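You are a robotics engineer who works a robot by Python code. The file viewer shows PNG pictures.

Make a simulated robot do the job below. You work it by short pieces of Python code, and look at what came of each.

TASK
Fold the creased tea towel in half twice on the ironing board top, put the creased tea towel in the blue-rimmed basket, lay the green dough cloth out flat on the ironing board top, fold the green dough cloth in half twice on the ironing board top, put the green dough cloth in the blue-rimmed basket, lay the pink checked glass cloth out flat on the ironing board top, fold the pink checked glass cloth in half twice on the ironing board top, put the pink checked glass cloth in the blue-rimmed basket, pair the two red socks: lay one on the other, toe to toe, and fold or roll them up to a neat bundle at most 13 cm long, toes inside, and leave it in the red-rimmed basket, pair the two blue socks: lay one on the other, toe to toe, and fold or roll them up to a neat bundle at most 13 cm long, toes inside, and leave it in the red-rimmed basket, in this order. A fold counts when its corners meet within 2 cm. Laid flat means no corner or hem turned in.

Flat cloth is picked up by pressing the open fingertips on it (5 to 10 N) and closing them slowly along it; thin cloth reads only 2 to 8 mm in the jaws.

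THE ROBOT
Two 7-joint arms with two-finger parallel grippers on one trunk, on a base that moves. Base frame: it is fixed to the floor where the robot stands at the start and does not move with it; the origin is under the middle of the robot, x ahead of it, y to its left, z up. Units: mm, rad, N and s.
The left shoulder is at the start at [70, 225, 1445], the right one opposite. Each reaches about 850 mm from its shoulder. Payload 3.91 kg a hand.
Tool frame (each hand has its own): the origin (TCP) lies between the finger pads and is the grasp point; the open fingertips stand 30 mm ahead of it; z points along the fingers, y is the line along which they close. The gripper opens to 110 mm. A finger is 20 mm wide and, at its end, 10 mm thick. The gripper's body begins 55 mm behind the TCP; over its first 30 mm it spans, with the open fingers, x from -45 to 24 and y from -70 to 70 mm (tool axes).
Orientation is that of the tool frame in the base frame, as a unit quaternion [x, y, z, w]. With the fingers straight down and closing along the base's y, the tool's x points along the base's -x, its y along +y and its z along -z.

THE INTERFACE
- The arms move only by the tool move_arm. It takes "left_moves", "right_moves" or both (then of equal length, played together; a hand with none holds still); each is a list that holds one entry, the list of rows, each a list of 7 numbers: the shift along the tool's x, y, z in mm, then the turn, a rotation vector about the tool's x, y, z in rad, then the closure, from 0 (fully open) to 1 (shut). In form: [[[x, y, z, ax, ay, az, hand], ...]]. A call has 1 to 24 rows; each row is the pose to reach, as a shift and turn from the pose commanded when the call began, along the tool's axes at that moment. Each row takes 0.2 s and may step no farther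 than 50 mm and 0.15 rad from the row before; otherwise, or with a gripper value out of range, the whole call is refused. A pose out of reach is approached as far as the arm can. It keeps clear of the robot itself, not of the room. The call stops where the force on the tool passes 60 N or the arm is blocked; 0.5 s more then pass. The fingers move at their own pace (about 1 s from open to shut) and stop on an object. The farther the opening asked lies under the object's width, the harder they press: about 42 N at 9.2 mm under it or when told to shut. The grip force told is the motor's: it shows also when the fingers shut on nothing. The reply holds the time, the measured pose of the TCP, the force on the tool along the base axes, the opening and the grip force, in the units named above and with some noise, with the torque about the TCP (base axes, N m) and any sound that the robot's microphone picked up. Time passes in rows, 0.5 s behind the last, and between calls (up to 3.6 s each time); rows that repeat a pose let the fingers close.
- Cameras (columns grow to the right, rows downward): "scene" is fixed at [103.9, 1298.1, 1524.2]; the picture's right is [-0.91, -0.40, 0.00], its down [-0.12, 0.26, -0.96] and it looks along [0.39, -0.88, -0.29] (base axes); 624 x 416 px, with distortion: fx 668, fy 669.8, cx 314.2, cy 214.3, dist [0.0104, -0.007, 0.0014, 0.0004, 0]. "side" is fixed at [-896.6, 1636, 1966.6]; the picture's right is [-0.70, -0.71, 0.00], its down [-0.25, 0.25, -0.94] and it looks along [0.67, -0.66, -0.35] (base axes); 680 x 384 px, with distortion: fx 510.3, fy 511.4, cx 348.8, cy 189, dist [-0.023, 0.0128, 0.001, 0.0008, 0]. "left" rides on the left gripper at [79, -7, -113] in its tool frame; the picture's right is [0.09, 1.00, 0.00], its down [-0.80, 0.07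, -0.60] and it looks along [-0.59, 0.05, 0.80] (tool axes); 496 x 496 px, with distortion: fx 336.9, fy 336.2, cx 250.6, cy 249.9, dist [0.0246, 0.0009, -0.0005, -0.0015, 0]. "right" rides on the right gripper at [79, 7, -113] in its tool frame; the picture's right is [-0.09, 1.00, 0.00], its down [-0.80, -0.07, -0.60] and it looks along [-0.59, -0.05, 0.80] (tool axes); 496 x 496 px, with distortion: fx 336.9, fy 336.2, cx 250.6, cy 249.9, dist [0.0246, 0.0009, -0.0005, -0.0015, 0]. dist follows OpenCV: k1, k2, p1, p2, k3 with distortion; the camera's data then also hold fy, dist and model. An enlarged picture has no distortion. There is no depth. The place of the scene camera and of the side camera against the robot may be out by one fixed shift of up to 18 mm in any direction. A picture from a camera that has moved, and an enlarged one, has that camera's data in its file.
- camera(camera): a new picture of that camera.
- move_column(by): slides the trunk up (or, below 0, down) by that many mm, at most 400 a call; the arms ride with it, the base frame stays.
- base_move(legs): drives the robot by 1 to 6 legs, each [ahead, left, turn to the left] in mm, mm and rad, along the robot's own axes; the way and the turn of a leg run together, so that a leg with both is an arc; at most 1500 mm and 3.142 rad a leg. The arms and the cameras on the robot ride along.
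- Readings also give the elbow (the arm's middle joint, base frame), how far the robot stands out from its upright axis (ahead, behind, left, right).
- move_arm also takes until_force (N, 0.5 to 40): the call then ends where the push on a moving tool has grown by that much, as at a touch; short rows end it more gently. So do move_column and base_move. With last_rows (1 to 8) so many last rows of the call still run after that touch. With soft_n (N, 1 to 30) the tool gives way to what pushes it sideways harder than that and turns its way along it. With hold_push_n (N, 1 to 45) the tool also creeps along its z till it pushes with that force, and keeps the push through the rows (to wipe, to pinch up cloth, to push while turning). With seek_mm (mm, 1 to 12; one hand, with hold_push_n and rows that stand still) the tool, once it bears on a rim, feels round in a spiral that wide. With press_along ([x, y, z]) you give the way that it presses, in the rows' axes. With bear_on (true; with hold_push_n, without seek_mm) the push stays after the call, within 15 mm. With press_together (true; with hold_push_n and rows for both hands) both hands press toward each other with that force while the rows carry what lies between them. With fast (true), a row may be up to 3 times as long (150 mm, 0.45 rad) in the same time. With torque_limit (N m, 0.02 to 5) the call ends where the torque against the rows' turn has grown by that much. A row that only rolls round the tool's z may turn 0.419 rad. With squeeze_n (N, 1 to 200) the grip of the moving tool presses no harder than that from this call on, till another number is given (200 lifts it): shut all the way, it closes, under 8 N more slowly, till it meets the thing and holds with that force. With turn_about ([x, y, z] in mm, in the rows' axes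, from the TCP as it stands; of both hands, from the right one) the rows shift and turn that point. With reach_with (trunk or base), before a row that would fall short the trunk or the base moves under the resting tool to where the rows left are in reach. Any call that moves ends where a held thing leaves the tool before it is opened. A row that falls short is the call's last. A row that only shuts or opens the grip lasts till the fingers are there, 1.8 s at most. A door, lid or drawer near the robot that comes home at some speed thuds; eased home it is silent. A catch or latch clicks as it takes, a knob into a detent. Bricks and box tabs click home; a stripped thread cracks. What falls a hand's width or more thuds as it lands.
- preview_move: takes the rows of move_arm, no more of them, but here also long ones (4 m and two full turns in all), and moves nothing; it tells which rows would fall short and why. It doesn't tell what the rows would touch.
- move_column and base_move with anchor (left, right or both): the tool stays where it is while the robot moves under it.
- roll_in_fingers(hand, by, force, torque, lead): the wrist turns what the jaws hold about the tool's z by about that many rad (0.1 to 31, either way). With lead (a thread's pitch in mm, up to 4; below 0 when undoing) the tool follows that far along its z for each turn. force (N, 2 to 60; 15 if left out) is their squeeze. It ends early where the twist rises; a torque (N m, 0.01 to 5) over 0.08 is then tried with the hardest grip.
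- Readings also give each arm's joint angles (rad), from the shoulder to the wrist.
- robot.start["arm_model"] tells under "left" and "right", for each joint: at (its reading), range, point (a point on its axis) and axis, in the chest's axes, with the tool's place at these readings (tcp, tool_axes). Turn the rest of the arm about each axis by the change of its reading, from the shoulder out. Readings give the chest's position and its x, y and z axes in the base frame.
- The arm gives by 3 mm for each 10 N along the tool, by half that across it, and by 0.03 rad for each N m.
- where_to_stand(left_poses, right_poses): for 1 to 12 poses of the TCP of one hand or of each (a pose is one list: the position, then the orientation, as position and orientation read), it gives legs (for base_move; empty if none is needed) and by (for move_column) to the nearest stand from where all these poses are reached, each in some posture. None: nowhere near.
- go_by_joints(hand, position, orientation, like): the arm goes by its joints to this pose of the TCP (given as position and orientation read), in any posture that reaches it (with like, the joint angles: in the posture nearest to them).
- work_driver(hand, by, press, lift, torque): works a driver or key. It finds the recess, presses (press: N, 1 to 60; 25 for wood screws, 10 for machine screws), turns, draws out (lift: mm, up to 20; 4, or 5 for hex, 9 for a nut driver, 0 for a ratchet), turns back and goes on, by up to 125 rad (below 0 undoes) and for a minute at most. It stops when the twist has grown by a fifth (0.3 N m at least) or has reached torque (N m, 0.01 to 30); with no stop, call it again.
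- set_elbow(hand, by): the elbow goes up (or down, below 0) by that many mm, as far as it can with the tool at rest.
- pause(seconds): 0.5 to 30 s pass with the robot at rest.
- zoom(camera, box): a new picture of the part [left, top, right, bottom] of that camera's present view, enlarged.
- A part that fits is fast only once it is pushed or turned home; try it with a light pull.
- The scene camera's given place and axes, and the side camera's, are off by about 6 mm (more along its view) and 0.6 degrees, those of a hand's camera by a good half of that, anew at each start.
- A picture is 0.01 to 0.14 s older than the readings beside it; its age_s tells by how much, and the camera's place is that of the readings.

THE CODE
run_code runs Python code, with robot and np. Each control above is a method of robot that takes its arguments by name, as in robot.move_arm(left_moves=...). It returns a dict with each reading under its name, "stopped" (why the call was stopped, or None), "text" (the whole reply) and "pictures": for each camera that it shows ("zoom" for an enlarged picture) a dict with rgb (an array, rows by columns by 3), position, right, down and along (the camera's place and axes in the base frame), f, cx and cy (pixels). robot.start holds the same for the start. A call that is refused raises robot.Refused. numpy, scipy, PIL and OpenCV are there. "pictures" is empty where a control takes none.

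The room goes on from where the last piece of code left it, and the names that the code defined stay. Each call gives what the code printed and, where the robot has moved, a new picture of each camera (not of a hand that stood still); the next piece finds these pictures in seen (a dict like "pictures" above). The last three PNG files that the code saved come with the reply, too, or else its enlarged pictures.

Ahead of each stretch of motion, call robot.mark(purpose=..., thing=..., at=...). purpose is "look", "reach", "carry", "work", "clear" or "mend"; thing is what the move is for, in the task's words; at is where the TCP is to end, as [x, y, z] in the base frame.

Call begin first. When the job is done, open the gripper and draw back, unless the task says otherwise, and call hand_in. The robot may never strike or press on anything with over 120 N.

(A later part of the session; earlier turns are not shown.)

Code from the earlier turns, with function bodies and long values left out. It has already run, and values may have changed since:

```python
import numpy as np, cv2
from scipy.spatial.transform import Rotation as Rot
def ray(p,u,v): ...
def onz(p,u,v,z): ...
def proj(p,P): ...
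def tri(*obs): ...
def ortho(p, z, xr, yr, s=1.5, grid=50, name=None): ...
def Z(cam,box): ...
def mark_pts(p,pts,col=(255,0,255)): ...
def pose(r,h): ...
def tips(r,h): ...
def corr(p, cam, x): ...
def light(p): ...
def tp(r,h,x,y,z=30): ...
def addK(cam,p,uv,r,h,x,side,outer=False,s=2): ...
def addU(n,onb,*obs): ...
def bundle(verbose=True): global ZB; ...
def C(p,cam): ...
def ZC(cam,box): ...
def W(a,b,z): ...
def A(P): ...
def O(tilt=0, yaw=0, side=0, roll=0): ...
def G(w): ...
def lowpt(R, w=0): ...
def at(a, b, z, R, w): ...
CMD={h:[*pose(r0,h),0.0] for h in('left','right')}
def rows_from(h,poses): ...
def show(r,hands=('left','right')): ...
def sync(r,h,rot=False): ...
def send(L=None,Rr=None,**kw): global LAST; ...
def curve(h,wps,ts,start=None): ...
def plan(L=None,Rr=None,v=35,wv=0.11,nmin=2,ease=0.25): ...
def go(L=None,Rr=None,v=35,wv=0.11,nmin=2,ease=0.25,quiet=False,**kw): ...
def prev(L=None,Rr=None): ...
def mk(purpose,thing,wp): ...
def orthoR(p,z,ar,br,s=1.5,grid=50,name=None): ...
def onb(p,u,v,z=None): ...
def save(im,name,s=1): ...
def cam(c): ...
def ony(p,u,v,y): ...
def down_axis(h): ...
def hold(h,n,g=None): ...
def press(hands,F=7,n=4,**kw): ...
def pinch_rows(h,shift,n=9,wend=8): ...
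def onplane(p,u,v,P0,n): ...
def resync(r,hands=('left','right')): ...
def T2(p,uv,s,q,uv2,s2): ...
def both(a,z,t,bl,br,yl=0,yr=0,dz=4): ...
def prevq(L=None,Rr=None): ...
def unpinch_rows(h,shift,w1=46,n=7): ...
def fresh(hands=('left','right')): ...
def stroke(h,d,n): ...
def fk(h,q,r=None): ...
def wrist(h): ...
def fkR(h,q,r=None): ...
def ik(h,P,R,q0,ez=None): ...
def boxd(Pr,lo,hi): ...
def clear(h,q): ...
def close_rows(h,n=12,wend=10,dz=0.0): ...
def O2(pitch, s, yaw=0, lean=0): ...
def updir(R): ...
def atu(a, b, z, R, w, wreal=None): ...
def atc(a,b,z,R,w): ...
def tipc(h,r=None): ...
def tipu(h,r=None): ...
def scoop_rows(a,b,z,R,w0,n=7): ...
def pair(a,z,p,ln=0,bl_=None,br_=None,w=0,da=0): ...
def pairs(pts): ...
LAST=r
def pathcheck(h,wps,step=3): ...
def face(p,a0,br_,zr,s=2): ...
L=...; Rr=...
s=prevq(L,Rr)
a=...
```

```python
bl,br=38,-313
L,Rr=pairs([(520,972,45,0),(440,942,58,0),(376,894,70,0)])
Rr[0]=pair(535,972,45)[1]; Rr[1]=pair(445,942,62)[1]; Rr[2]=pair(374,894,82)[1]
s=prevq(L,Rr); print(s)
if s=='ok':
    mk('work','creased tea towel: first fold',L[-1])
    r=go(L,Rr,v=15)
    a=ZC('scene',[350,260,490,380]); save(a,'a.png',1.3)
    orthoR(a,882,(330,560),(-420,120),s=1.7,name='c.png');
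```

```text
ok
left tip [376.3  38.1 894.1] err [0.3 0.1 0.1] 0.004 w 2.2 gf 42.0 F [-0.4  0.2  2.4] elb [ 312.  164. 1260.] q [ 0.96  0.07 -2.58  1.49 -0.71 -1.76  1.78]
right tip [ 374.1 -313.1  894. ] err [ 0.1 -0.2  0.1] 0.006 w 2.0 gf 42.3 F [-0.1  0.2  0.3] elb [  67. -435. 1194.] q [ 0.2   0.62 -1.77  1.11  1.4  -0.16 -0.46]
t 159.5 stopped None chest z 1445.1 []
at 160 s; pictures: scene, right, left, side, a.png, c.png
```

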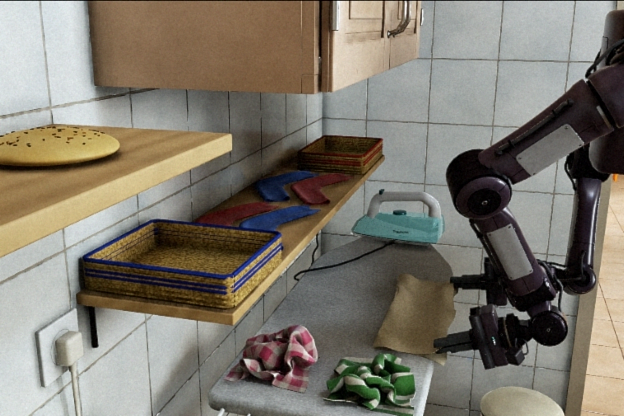

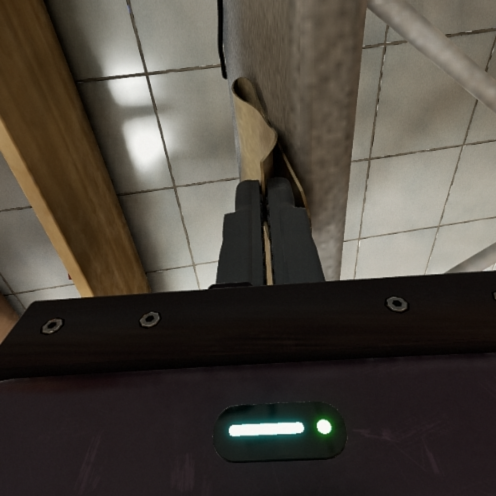

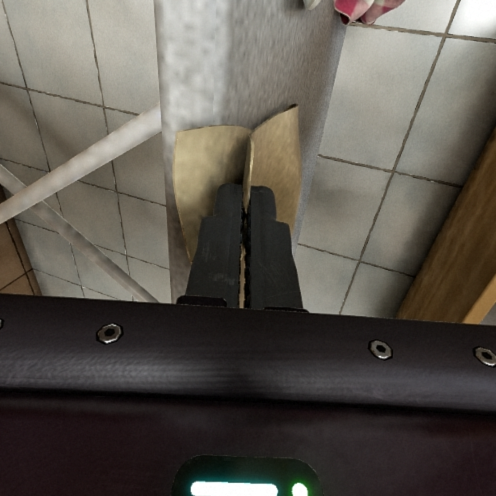

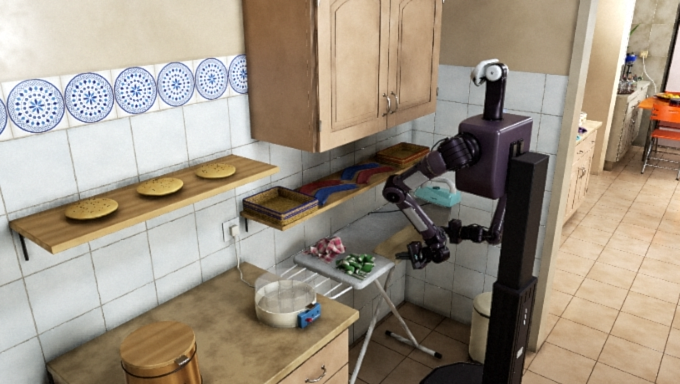

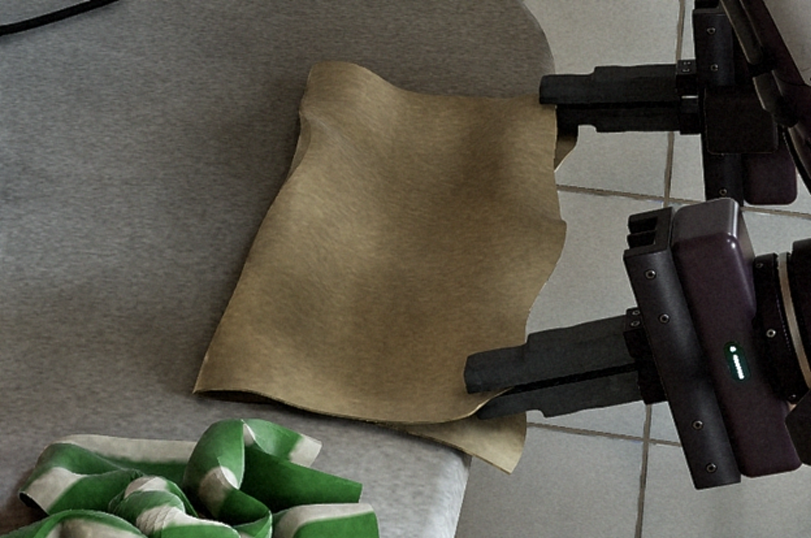

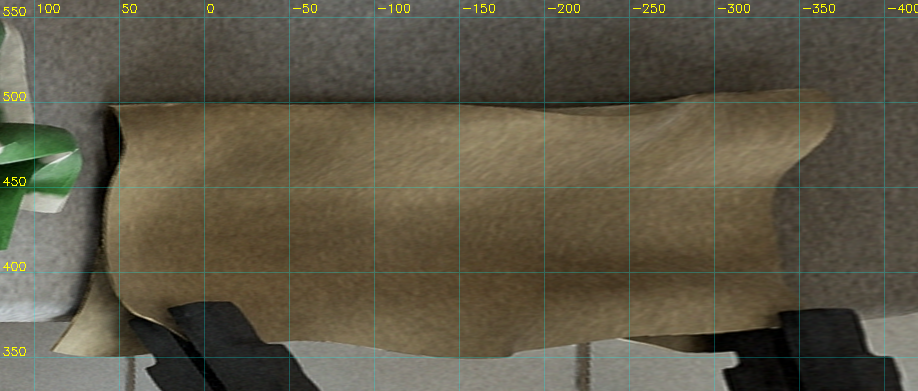

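```python
pL=ZC('left',[160,90,310,240]); pS=ZC('scene',[405,325,465,370]); pR=ZC('right',[210,90,340,220]); pD=ZC('side',[385,240,435,280])
save(np.hstack([pL['rgb'],pR['rgb']]),'a.png'); save(np.hstack([pS['rgb'][:385],pD['rgb'][:385]]),'b.png')
print(pS['rgb'].shape,pD['rgb'].shape)
```

```text
(414, 624, 3) (385, 680, 3)
at 160 s; pictures: a.png, b.png
```

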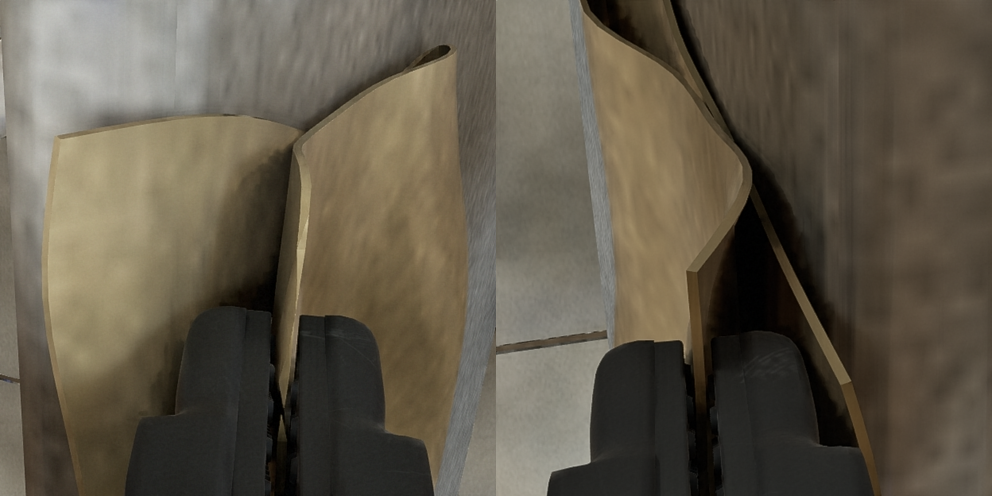

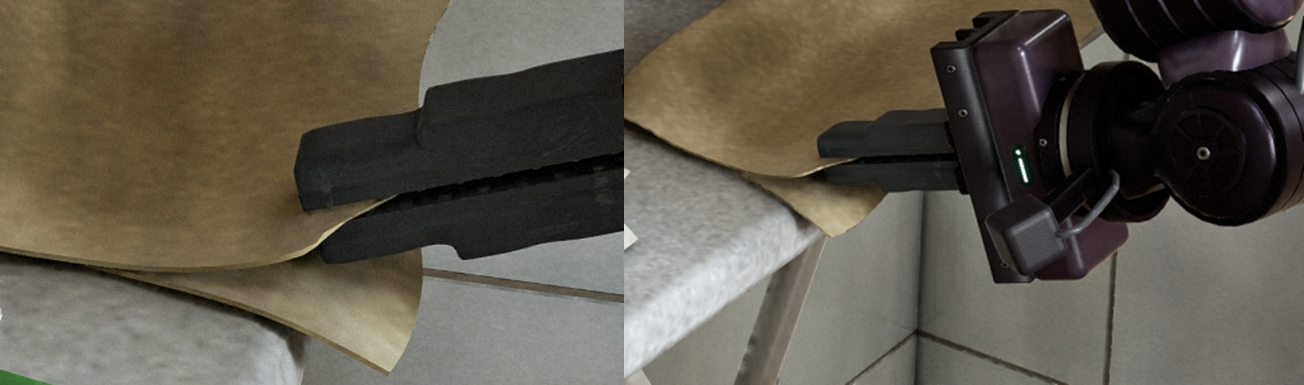

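```python
def TT(*obs):
    P,e=tri(*obs); return A(P).round(1),e
print('BL',TT((pS,389,375),(pL,58,136),(pD,209,237)))
def jawplane(h,p,u,v):
    P,R=pose(LAST,h); return A(onplane(p,u,v,P,R.apply([0,1,0]))).round(1)
print('TL',TT((pS,333,226),(pL,303,250)),jawplane('left',pS,333,226),jawplane('left',pS,350,215),jawplane('left',pS,395,197))
print('TR',[A(onplane(pR,196,270,W(0,b,0),W(0,1,0))).round(1) for b in(-330,-337,-344)])
print('BR',[A(onplane(pR,352,382,W(0,b,0),W(0,1,0))).round(1) for b in(-330,-337,-344)])
pS2=ZC('scene',[425,262,485,307]); save(pS2,'a.png')
```

```text
BL (array([353.4,  72.9, 873.5]), [1.1, 1.2, 1.7])
TL (array([368.7,  60.6, 898.9]), [0.2, 0.2]) [369.   55.8 896.7] [365.9  52.  897.9] [357.   47.4 901.1]
TR [array([ 380.5, -330. ,  893.3]), array([ 363.2, -337. ,  895.8]), array([ 346. , -344. ,  898.2])]
BR [array([ 346.2, -330. ,  883.3]), array([ 332.9, -337. ,  886.9]), array([ 319.7, -344. ,  890.5])]
at 160 s; pictures: a.png
```

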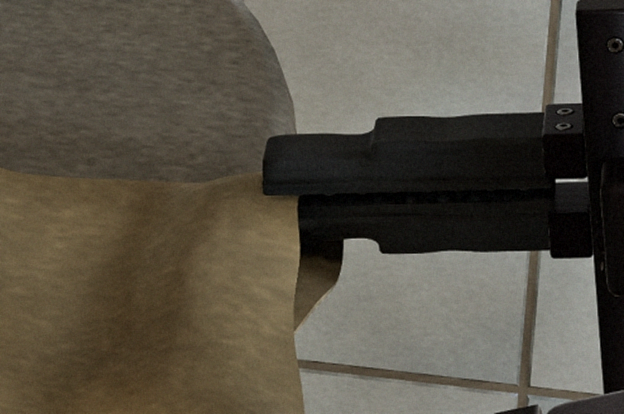

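```python
PL=O2(70,-1); PR=O2(85,1)
wl=atc(365,45,892,PL,0); wr=atc(362,-306,891,PR,0)
mk('work','creased tea towel: first fold, corner on corner',wl)
r=go([wl],[wr],v=8,quiet=True)
L=[atc(364,45,895,PL,14),atc(325,45,908,PL,20)]; Rr=[atc(361,-306,894,PR,14),atc(322,-306,896,PR,20)]
mk('clear','creased tea towel',L[-1])
Ls=[(wl[0],PL,G(8)),(L[0][0],PL,G(14)),(L[0][0],PL,G(14))]; Rs=[(wr[0],PR,G(8)),(Rr[0][0],PR,G(14)),(Rr[0][0],PR,G(14))]
r=send(Ls,Rs)
LW=atc(380,270,1140,O(40,-80),60)
L=[L[1],atc(310,110,1000,O2(45,-1,0,15),40),LW]; Rr=[Rr[1],atc(325,-308,880,O2(85,1),50),atc(335,-308,875,O2(85,1),56)]
s=prevq(L,Rr); print(s)
if s=='ok':
    r=go(L,Rr,v=28)
    a=ZC('scene',[350,260,490,380]); save(a,'a.png',1.3)
    orthoR(a,880,(330,560),(-420,120),s=1.7,name='c.png');
```

```text
left hand row 2, 3 (row 2: joint 3, 5 at its end (1 is at the shoulder); short by 30.0 mm and 0.122 rad
at 167 s; pictures: scene, right, left, side
```

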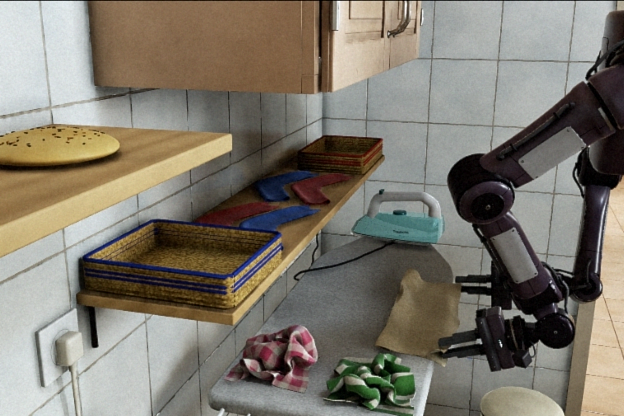

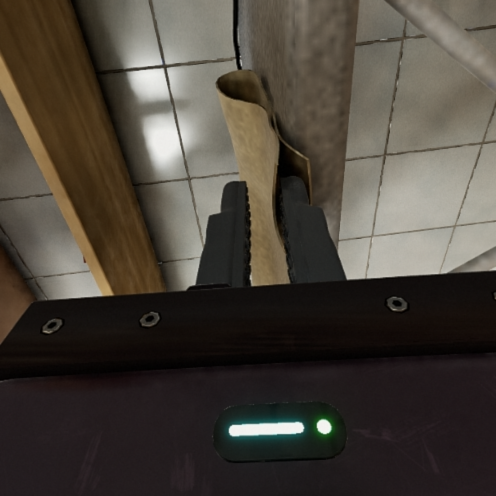

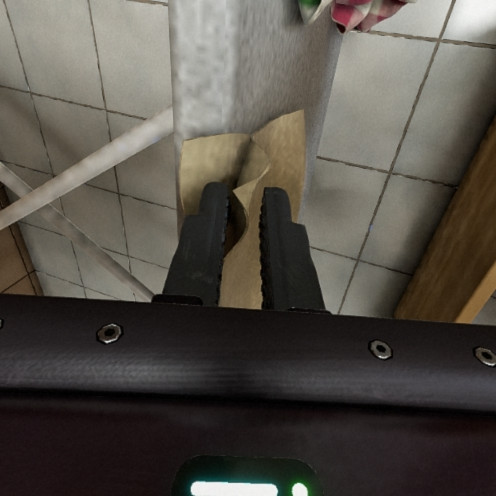

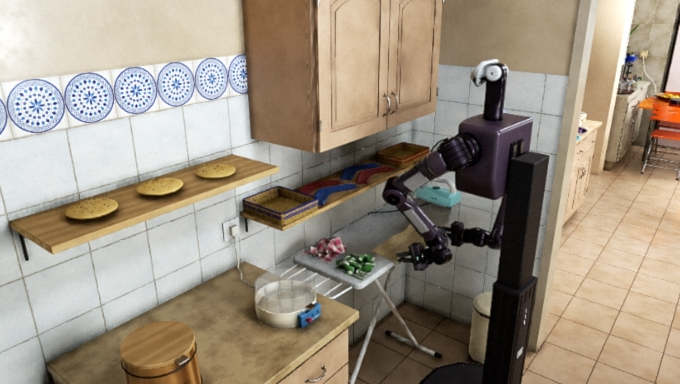

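```python
L=[atc(330,45,907,PL,20),atc(335,50,975,O2(55,-1),50)]; Rr=[atc(324,-306,896,PR,20),atc(330,-305,874,O2(85,1),56)]
s=prevq(L,Rr); print(s)
if s=='ok':
    r=go(L,Rr,v=22)
def goj(h,wp,like=None):
    global LAST
    kw=dict(hand=h,position=[float(x) for x in wp[0]],orientation=[float(x) for x in wp[1].as_quat()])
    if like is not None: kw['like']=[float(x) for x in like]
    r=robot.go_by_joints(**kw); LAST=r; CMD[h][0],CMD[h][1]=pose(r,h); show(r,[h]); return r
LW=atc(380,270,1140,O(40,-80),50)
q_,e=ik('left',LW[0],LW[1],np.array([0.4,0.6,-0.5,1.9,-1.0,-0.7,0.8])); print(q_.round(2),e,A(fkR('left',q_)[0][3]).round(),clear('left',q_))
a=ZC('scene',[350,260,490,380]); save(a,'a.png',1.3)
orthoR(a,880,(330,560),(-420,120),s=1.7,name='c.png');
```

```text
ok
left tip [335.   50.  975.1] err [-0.1 -0.  -0. ] 0.005 w 50.6 gf 0.0 F [-0.  -0.1  0.9] elb [ 324.  263. 1301.] q [ 1.08  0.42 -2.3   2.03 -0.88 -1.76  1.6 ]
right tip [ 329.6 -304.8  873.9] err [-0.4  0.2 -0. ] 0.004 w 55.9 gf 0.1 F [-1.1 -0.7  0.4] elb [ 1.000e+00 -3.940e+02  1.172e+03] q [-0.1   0.49 -1.33  0.96  1.35  0.22 -0.51]
t 168.3 stopped None chest z 1444.6 []
[-0.53  1.17  0.61  1.87 -1.47  0.34  0.37] 0.004909292659463228 [  59.  457. 1346.] {'shelf': 194, 'cup': 131}
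at 168 s; pictures: scene, right, left, side, a.png, c.png
```

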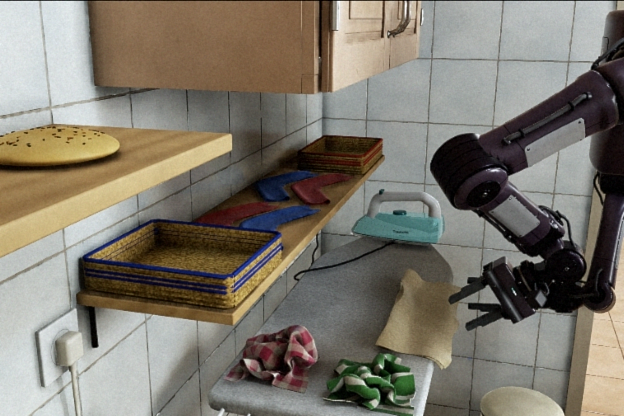

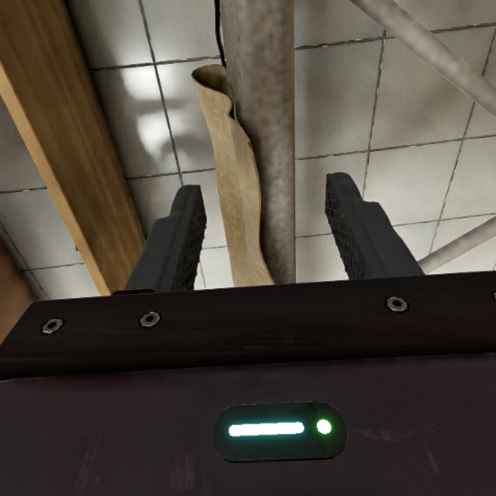

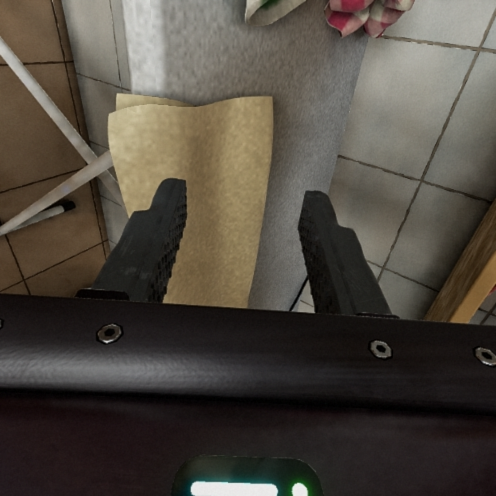

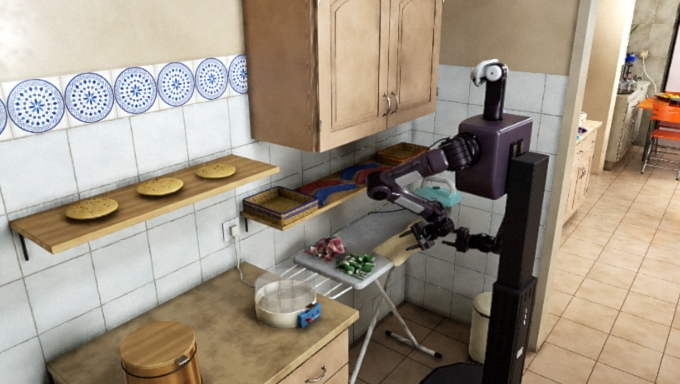

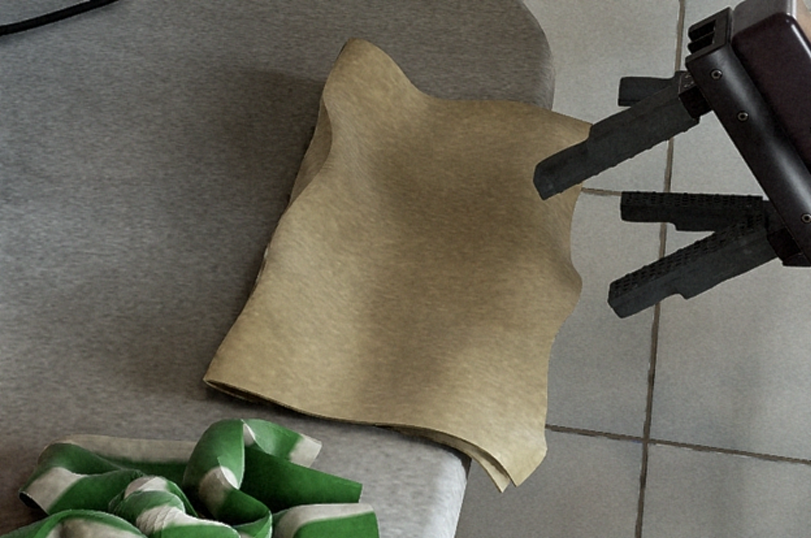

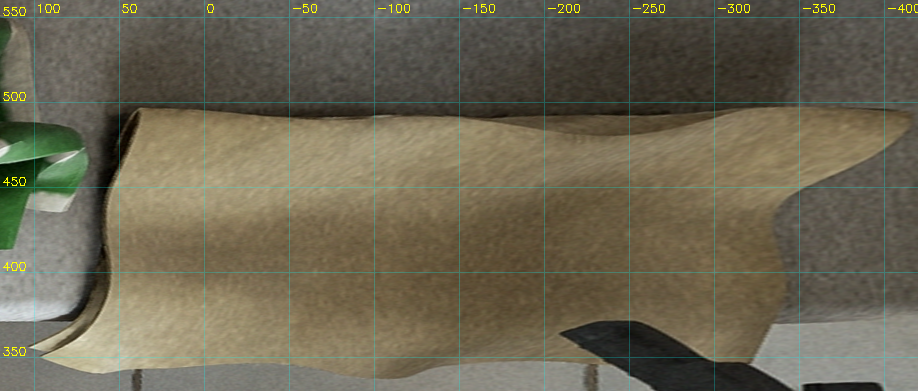

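```python
def page(a,b0,b1,z0,z1,R0,phis,rolls,k=0.6,w=0):
    c=(b0+b1)/2; r0=abs(b1-b0)/2; sg=np.sign(b1-b0); out=[]
    for ph,ro in zip(phis,rolls):
        p=np.radians(ph); rr=r0/((abs(np.cos(p))+np.sin(p))**k)*(1-0.07*np.sin(p)**2)
        out.append(atc(a,c-sg*rr*np.cos(p),z0+(z1-z0)*ph/180+rr*np.sin(p),R0*Rot.from_euler('z',-sg*ro,degrees=True),w))
    return out
PH=[15,35,60,90,120,145,165,180]; RO=[25,52,75,90,108,130,156,180]
def simpath(h,wps,q,dz=0,base=None):
    global LAST
    keep=LAST; LAST=dict(LAST); LAST['chest position']=list(np.array(keep['chest position'])+[0,0,dz]+(W(*base,0) if base else 0))
    out=[]
    for P,R,g in wps:
        q,e=ik(h,P,R,np.array(q)); out.append((round(e,1),q.round(2).tolist(),A(fkR(h,q)[0][3]).round().tolist(),clear(h,q)))
    LAST=keep; return out
for s_,q7 in((1,-0.5),(-1,2.6)):
    R0=O2(85,s_); wps=[atc(425,-312,897,R0,0)]+page(425,-312,40,897,901,R0,PH,RO)
    for dz in(0,-130):
        q=list(LAST['right_joint angles']); q[6]=q7
        o=simpath('right',wps,q,dz); print(s_,dz,[x[0] for x in o]); print('  ',o[0][1:3],o[4][1:3],o[-1][1:3])
```

```text
1 0 [0.0, 0.0, 0.0, 0.0, 0.0, 0.0, 27.6, 12.6, 31.2]
   ([0.07, 0.53, -1.32, 1.04, 1.17, 0.12, -0.55], [46.0, -412.0, 1177.0]) ([0.25, 0.49, -1.6, 1.73, 1.4, -0.28, -2.78], [90.0, -404.0, 1179.0]) ([0.3, -0.4, -2.57, 0.14, 0.93, -1.01, -3.0], [111.0, -153.0, 1180.0])
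1 -130 [0.0, 0.0, 0.0, 0.0, 21.8, 64.4, 90.9, 0.0, 0.0]
   ([0.05, 0.9, -1.31, 1.73, 1.15, -0.08, -0.81], [30.0, -498.0, 1114.0]) ([0.43, 0.62, -1.65, 2.15, 1.47, -0.45, -3.0], [124.0, -441.0, 1081.0]) ([1.16, -0.34, -2.55, 1.4, 0.07, -1.8, -2.31], [292.0, -186.0, 1188.0])
-1 0 [0.0, 0.0, 0.0, 0.0, 0.0, 0.0, 0.0, 0.0, 8.7]
   ([0.06, 0.53, -1.31, 1.05, 1.16, 0.13, 2.59], [45.0, -412.0, 1177.0]) ([0.24, 0.49, -1.59, 1.73, 1.4, -0.28, 0.36], [88.0, -403.0, 1179.0]) ([0.29, -0.4, -2.57, 0.18, 1.07, -1.04, -0.05], [108.0, -153.0, 1180.0])
-1 -130 [0.0, 0.0, 0.0, 0.0, 0.0, 0.0, 0.0, 0.0, 0.0]
   ([0.05, 0.9, -1.3, 1.73, 1.15, -0.08, 2.33], [29.0, -498.0, 1114.0]) ([0.2, 0.54, -1.44, 2.18, 1.39, -0.37, -0.05], [79.0, -415.0, 1053.0]) ([0.21, -0.11, -1.64, 1.1, 1.44, -0.28, -1.18], [100.0, -226.0, 1025.0])
at 168 s; pictures: none, as the robot has not moved
```

```python
LW=atc(430,300,1215,O2(75,-1,-25),50)
best=None
for q7 in(1.8,-1.3):
    q_,e=ik('left',LW[0],LW[1],np.array([-0.2,0.7,-0.6,2.0,0.5,0.0,q7])); print(q_.round(2),round(e,2),A(fkR('left',q_)[0][3]).round(),clear('left',q_))
    if e<1 and best is None: best=q_
mk('clear','left hand waits clear of the creased tea towel',LW)
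r=goj('left',LW,best)
r=robot.move_column(by=-100,anchor='right'); LAST=r; show(r)
for h in('left','right'): CMD[h][0],CMD[h][1]=pose(r,h)
PR=O2(85,-1)
Rr=[atc(318,-310,880,O2(85,1)*Rot.from_euler('z',90,degrees=True),56),atc(335,-313,872,PR,56)]
print(prevq(None,Rr), A(Rr[0][1].apply([1,0,0])).round(2))
```

```text
[-1.15  0.65  0.88  2.26 -0.38  0.27 -0.65] 0.0 [-112.  386. 1340.] {'shelf': 271, 'cup': 187}
[-0.01  2.06 -1.28  2.21  1.03  0.13 -0.18] 0.0 [ 104.  446. 1569.] {'shelf': 271, 'cup': 187}
left tip [ 430.1  299.9 1214.7] err [0. 0. 0.] 0.0 w 50.6 gf 0.0 F [-0.8  0.6  1.2] elb [-113.  361. 1300.] q [-1.01  0.55  0.89  2.26 -0.56  0.24 -0.72]
t 174.8 stopped None chest z 1443.8 []
left tip [ 429.5  299.4 1115.4] err [ -0.6  -0.4 -99.3] 0.0 w 50.6 gf 0.0 F [-0.4  0.9  1.8] elb [-113.  362. 1202.] q [-1.02  0.55  0.89  2.26 -0.56  0.25 -0.71]
right tip [ 329.9 -303.7  875.5] err [-0.1  1.4  1.6] 0.005 w 55.9 gf 0.0 F [-1.7 -1.1 -0.6] elb [  -3. -478. 1126.] q [-0.11  0.82 -1.41  1.59  1.36  0.07 -0.78]
t 176.9 stopped None chest z 1343.4 []
right hand row 2 (row 2: joint 5, 7 at its end (1 is at the shoulder); short by 3.0 mm and 0.82 rad [-0.09 -0.   -1.  ]
at 177 s; pictures: scene, left, side
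```

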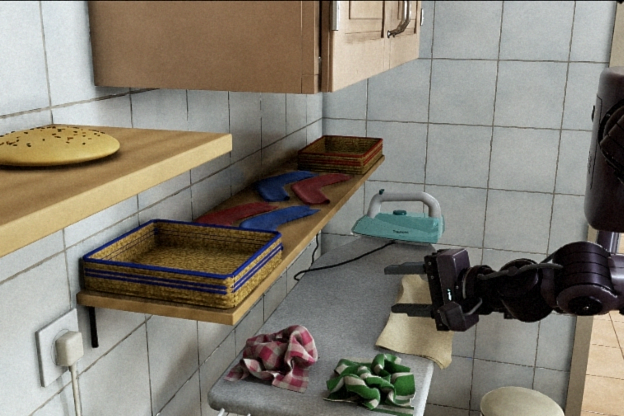

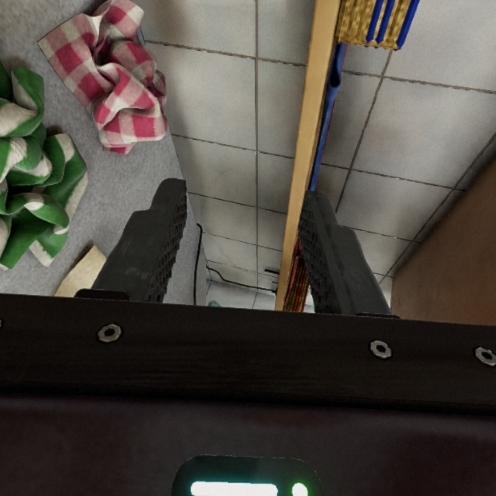

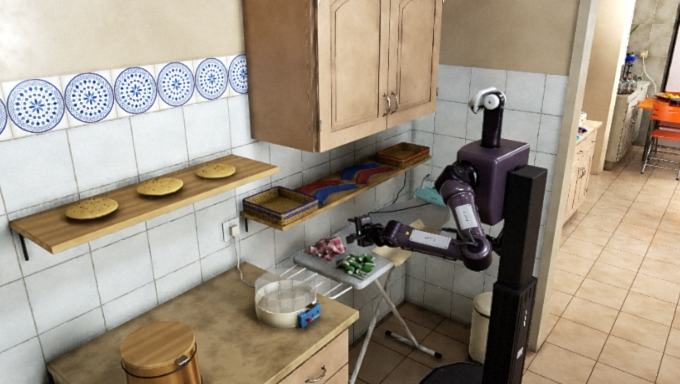

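```python
def rows_from(h,poses):
    P0,R0,_=CMD[h]; out=[]; last=np.zeros(3)
    for P,R,g in poses:
        v=(R0.inv()*R).as_rotvec(); n=np.linalg.norm(v)
        if n>1e-6:
            alt=v*(n-2*np.pi)/n
            if np.linalg.norm(alt-last)<np.linalg.norm(v-last): v=alt
        last=v; out.append([*map(float,R0.inv().apply(P-P0)),*map(float,v),float(np.clip(g,0,1))])
    return out
Rr=[atc(318,-310,878,O2(85,1)*Rot.from_euler('z',90,degrees=True),56),atc(333,-313,872,PR,56)]
L=[atc(430,320,1180,O2(75,-1,-25),50),atc(430,335,1240,O2(75,-1,-25),50)]
s=prevq(L,Rr); print(s)
if s=='ok':
    mk('reach','creased tea towel right end',Rr[-1])
    r=go(L,Rr,v=25,wv=0.13)
    pS=ZC('scene',[385,255,505,335]); pR=ZC('right',[130,60,380,310])
    save(np.hstack([pS['rgb'],pR['rgb'][:414]]),'a.png')
```

```text
ok
left tip [ 429.9  335.5 1239.9] err [-0.1  0.4 -0.2] 0.005 w 50.6 gf 0.1 F [-0.9  1.4  1.3] elb [ -75.  379. 1183.] q [-0.82  0.62  1.31  2.3  -0.95  0.3  -0.4 ]
right tip [ 333.6 -314.4  870.5] err [ 0.6 -1.5 -1.5] 0.003 w 55.9 gf 0.1 F [-0.5 -1.2  0.3] elb [ -92. -436. 1127.] q [-0.54  0.66 -0.72  1.64  0.92  0.37  2.19]
t 184.2 stopped None chest z 1345.1 []
at 184 s; pictures: scene, right, left, side, a.png
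```

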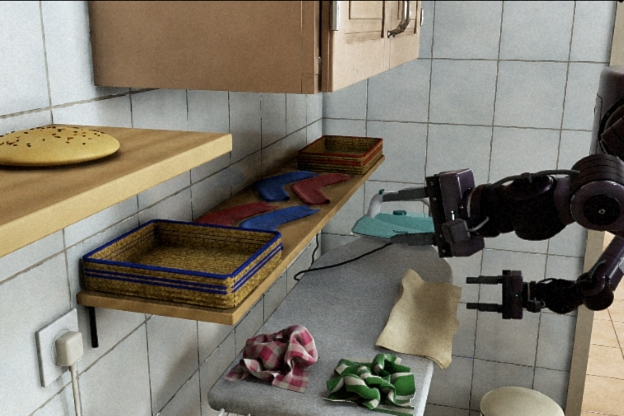

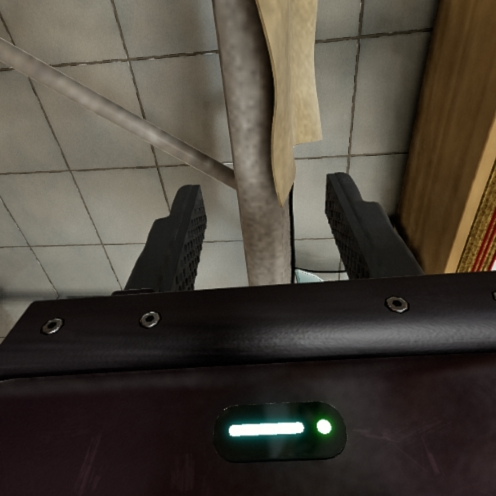

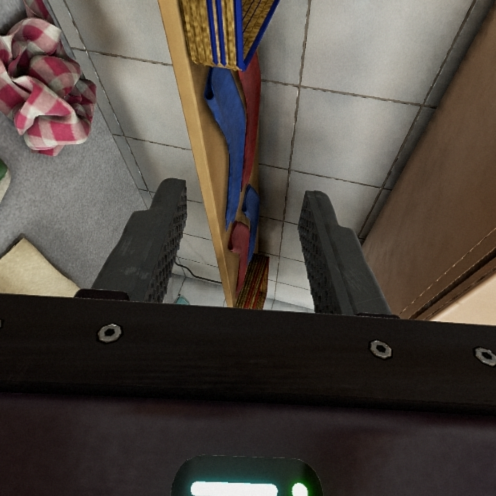

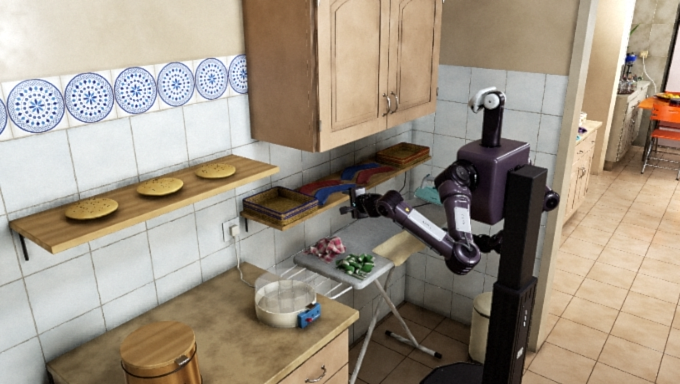

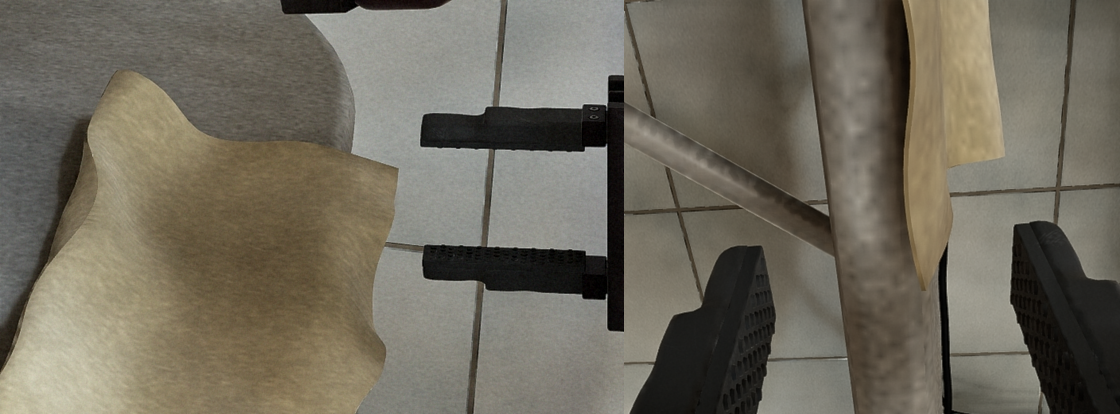

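```python
print(TT((pS,398,168),(pR,299,290)))
cb=TT((pS,398,168),(pR,299,290))[0][1]
gb=float(np.clip(cb+20,-320,-300)); print(gb)
fresh(['right'])
Rr=[atc(367,gb,876,PR,50),atc(368,gb,910,PR,32),atc(415,gb,910,PR,32)]
mk('reach','creased tea towel right end',Rr[-1])
l,rr=plan(None,Rr[:1],v=15); r=send(None,rr+plan.__call__(None,None)[1] if False else rr)
r=go(None,Rr[1:2],v=10,quiet=True); r=go(None,Rr[2:],v=8)
pS=ZC('scene',[375,255,495,335]); pR=ZC('right',[130,60,380,310])
save(np.hstack([pS['rgb'],pR['rgb'][:414]]),'a.png')
```

```text
(array([ 345.8, -325.9,  878.8]), [0.6, 0.6])
-305.9
right tip [ 415.5 -306.   910.1] err [ 0.5 -0.1 -0. ] 0.005 w 31.9 gf 0.1 F [-1.5 -0.1 -1.5] elb [ -55. -446. 1115.] q [-0.38  0.69 -0.71  1.74  0.81  0.18  2.13]
t 188.2 stopped None chest z 1343.9 []
at 188 s; pictures: scene, right, side, a.png
```

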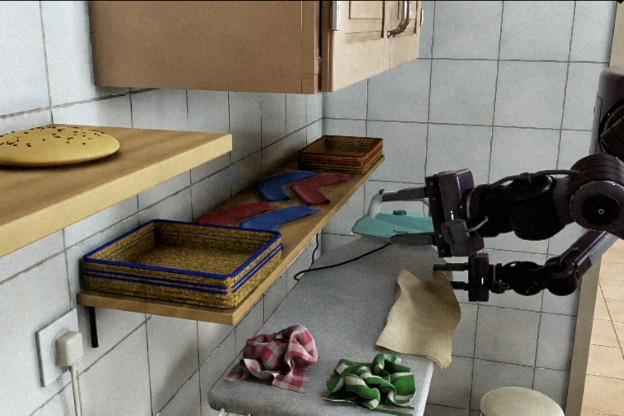

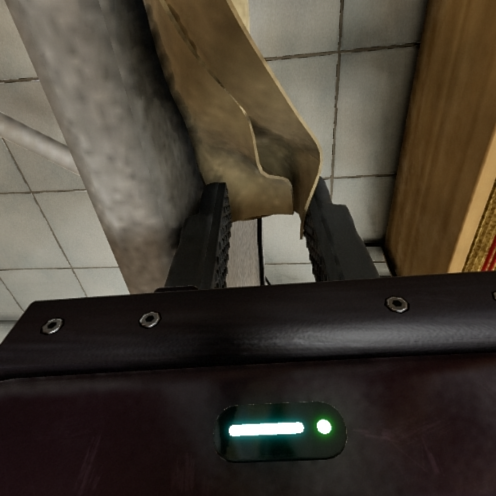

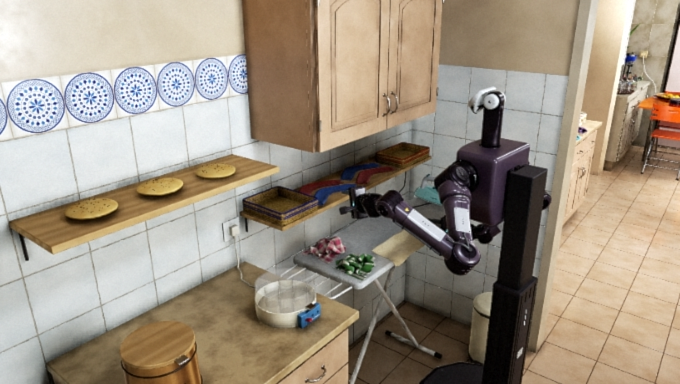

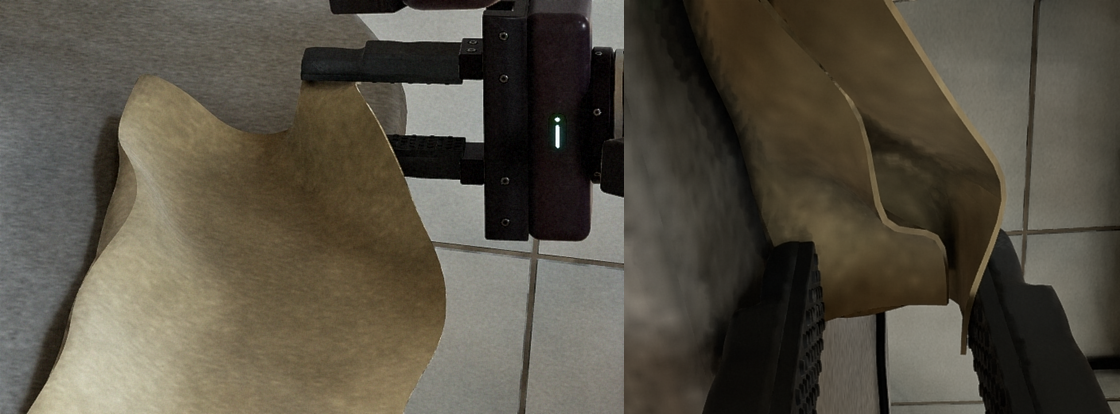

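```python
mk('mend','creased tea towel right end',atc(367,gb,896,PR,40))
r=go(None,[atc(385,gb,912,PR,36),atc(367,gb,898,PR,44)],v=8)
pS=ZC('scene',[375,255,495,335]); pR=ZC('right',[130,60,380,310])
save(np.hstack([pS['rgb'],pR['rgb'][:414]]),'a.png')
```

```text
right tip [ 375.  -305.6  910. ] err [ 7.9  0.3 10.6] 0.048 w 41.1 gf 0.1 F [11.7 -0.1 20.1] elb [ -77. -445. 1124.] q [-0.48  0.69 -0.72  1.74  0.89  0.29  2.14]
t 190.1 stopped None chest z 1344.3 []
at 190 s; pictures: scene, right, side, a.png
```

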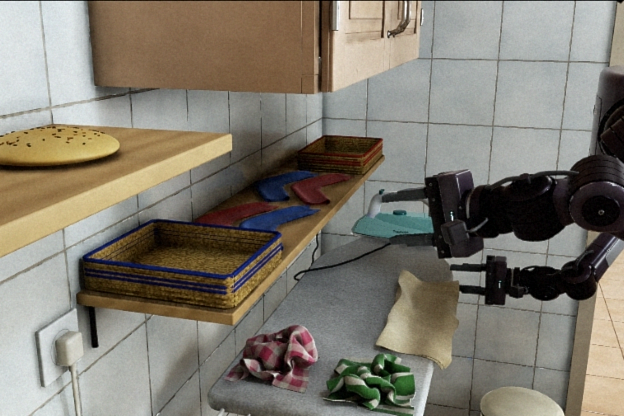

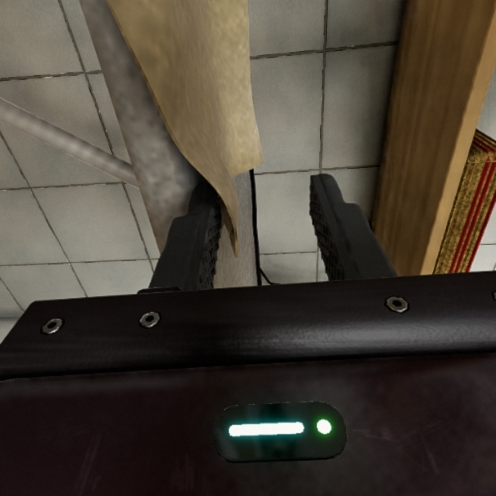

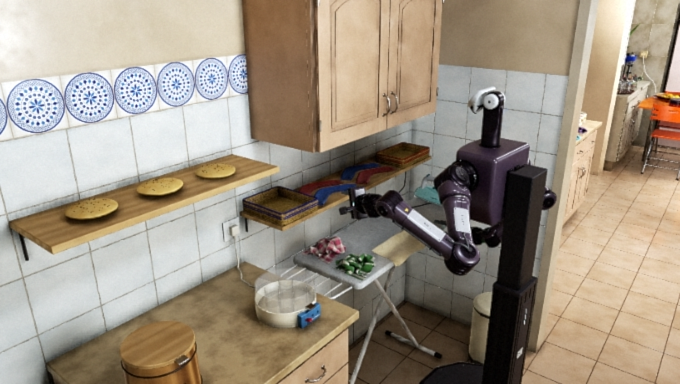

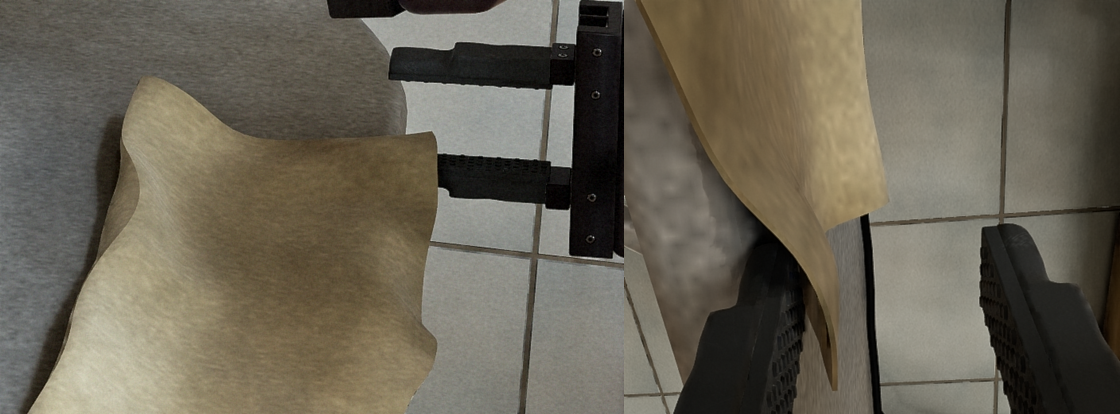

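```python
r=go(None,[atc(376,gb,914,PR,41)],v=8)
pS=ZC('scene',[425,262,485,302]); pR=ZC('right',[170,140,300,270])
save(np.hstack([pS['rgb'],pR['rgb'][:414]]),'a.png')
```

```text
right tip [ 375.8 -306.1  913.9] err [-0.3 -0.2 -0.2] 0.004 w 43.6 gf 0.0 F [ 0.1 -0.4 -0.4] elb [ -78. -453. 1131.] q [-0.49  0.72 -0.71  1.8   0.87  0.22  2.12]
t 191.2 stopped None chest z 1343.8 []
at 191 s; pictures: scene, right, side, a.png
```

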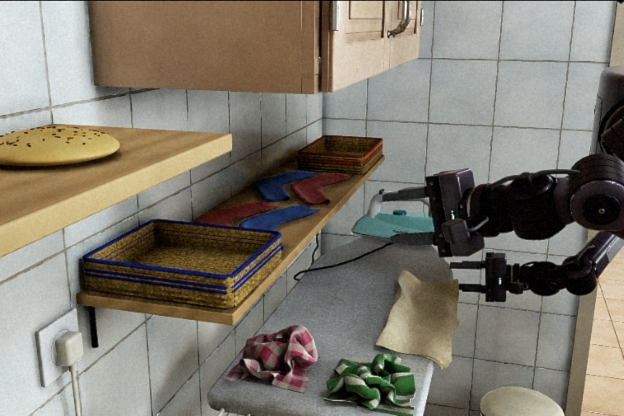

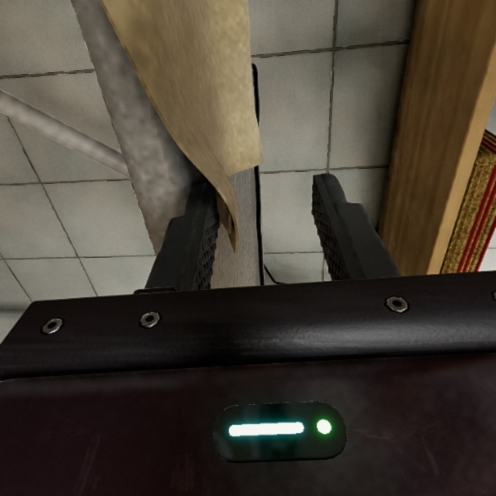

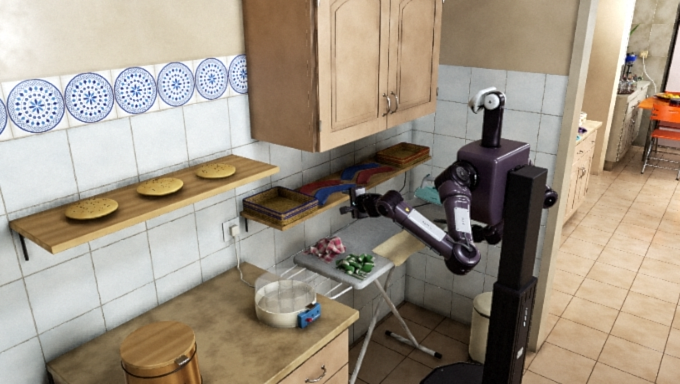

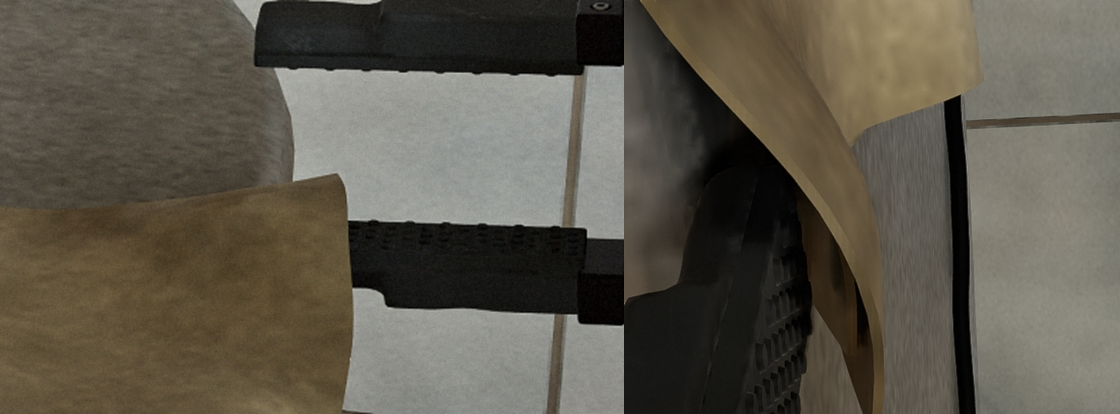

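```python
mk('work','creased tea towel: grip its right end',atc(378,gb,914,PR,0))
r=send(None,[atc(377,gb,914,PR,28),atc(378,gb,914,PR,14),atc(378,gb,914,PR,0),atc(378,gb,914,PR,0),atc(378,gb,914,PR,0)]); show(r,['right'])
be=45.0
wps=page(378,gb,be,890,897,PR,PH,RO)
print([A(w[0]+w[1].apply([0,0,30])).round().tolist() for w in wps])
s=prevq(None,wps); print(s)
if s=='ok' and 0.5<r['right_width']<7:
    mk('work','creased tea towel: second fold',wps[3])
    r=go(None,wps[:4],v=16,wv=0.09)
    save(ZC('scene',[360,215,500,375]),'a.png',1.3); save(ZC('side',[360,195,460,275]),'b.png',1.2)
```

```text
right tip [ 378.2 -305.8  914.5] err [0.2 0.1 0.5] 0.001 w 2.4 gf 42.4 F [-0.  -0.1 -0.5] elb [ -77. -452. 1130.] q [-0.49  0.72 -0.71  1.8   0.86  0.22  2.12]
t 192.6 stopped None chest z 1343.9 []
[[378.0, -280.0, 931.0], [378.0, -246.0, 972.0], [378.0, -199.0, 1012.0], [378.0, -130.0, 1057.0], [378.0, -62.0, 1014.0], [378.0, -15.0, 976.0], [378.0, 19.0, 936.0], [378.0, 45.0, 897.0]]
right hand row 8 (row 8: the arm would meet the robot's body; short by 16.0 mm and 0.14 rad; the last pose is in reach with the trunk moved by -50.0 m
at 193 s; pictures: scene, right, side
```

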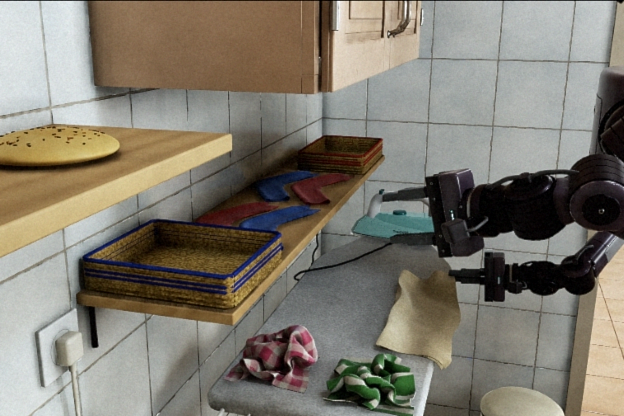

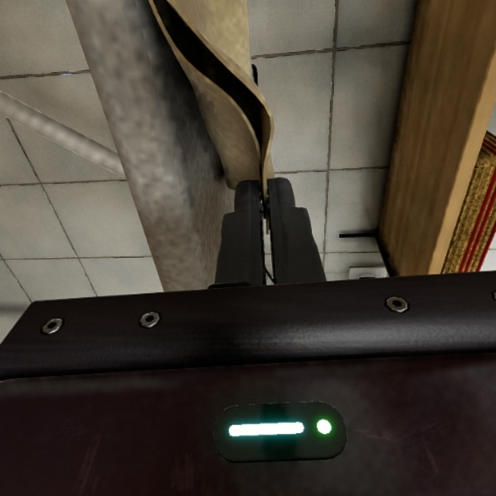

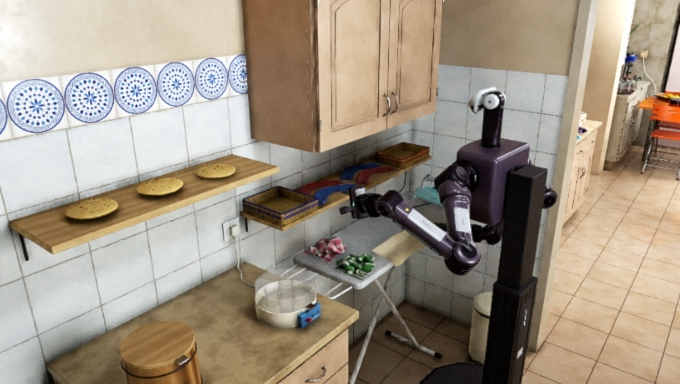

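```python
mk('work','creased tea towel: second fold',wps[3])
r=go(None,wps[:4],v=16,wv=0.09)
save(ZC('scene',[360,215,500,375]),'a.png',1.3); save(ZC('side',[360,195,460,275]),'b.png',1.2)
```

```text
right tip [ 376.8 -130.1 1047.1] err [-0.4  0.4  0.2] 0.007 w 2.4 gf 42.1 F [-0.7 -1.3 -1.4] elb [ -46. -386. 1078.] q [-0.29  0.47 -1.15  2.18  1.11 -0.04 -0.1 ]
t 197.8 stopped None chest z 1344.5 []
at 198 s; pictures: scene, right, side, a.png, b.png
```

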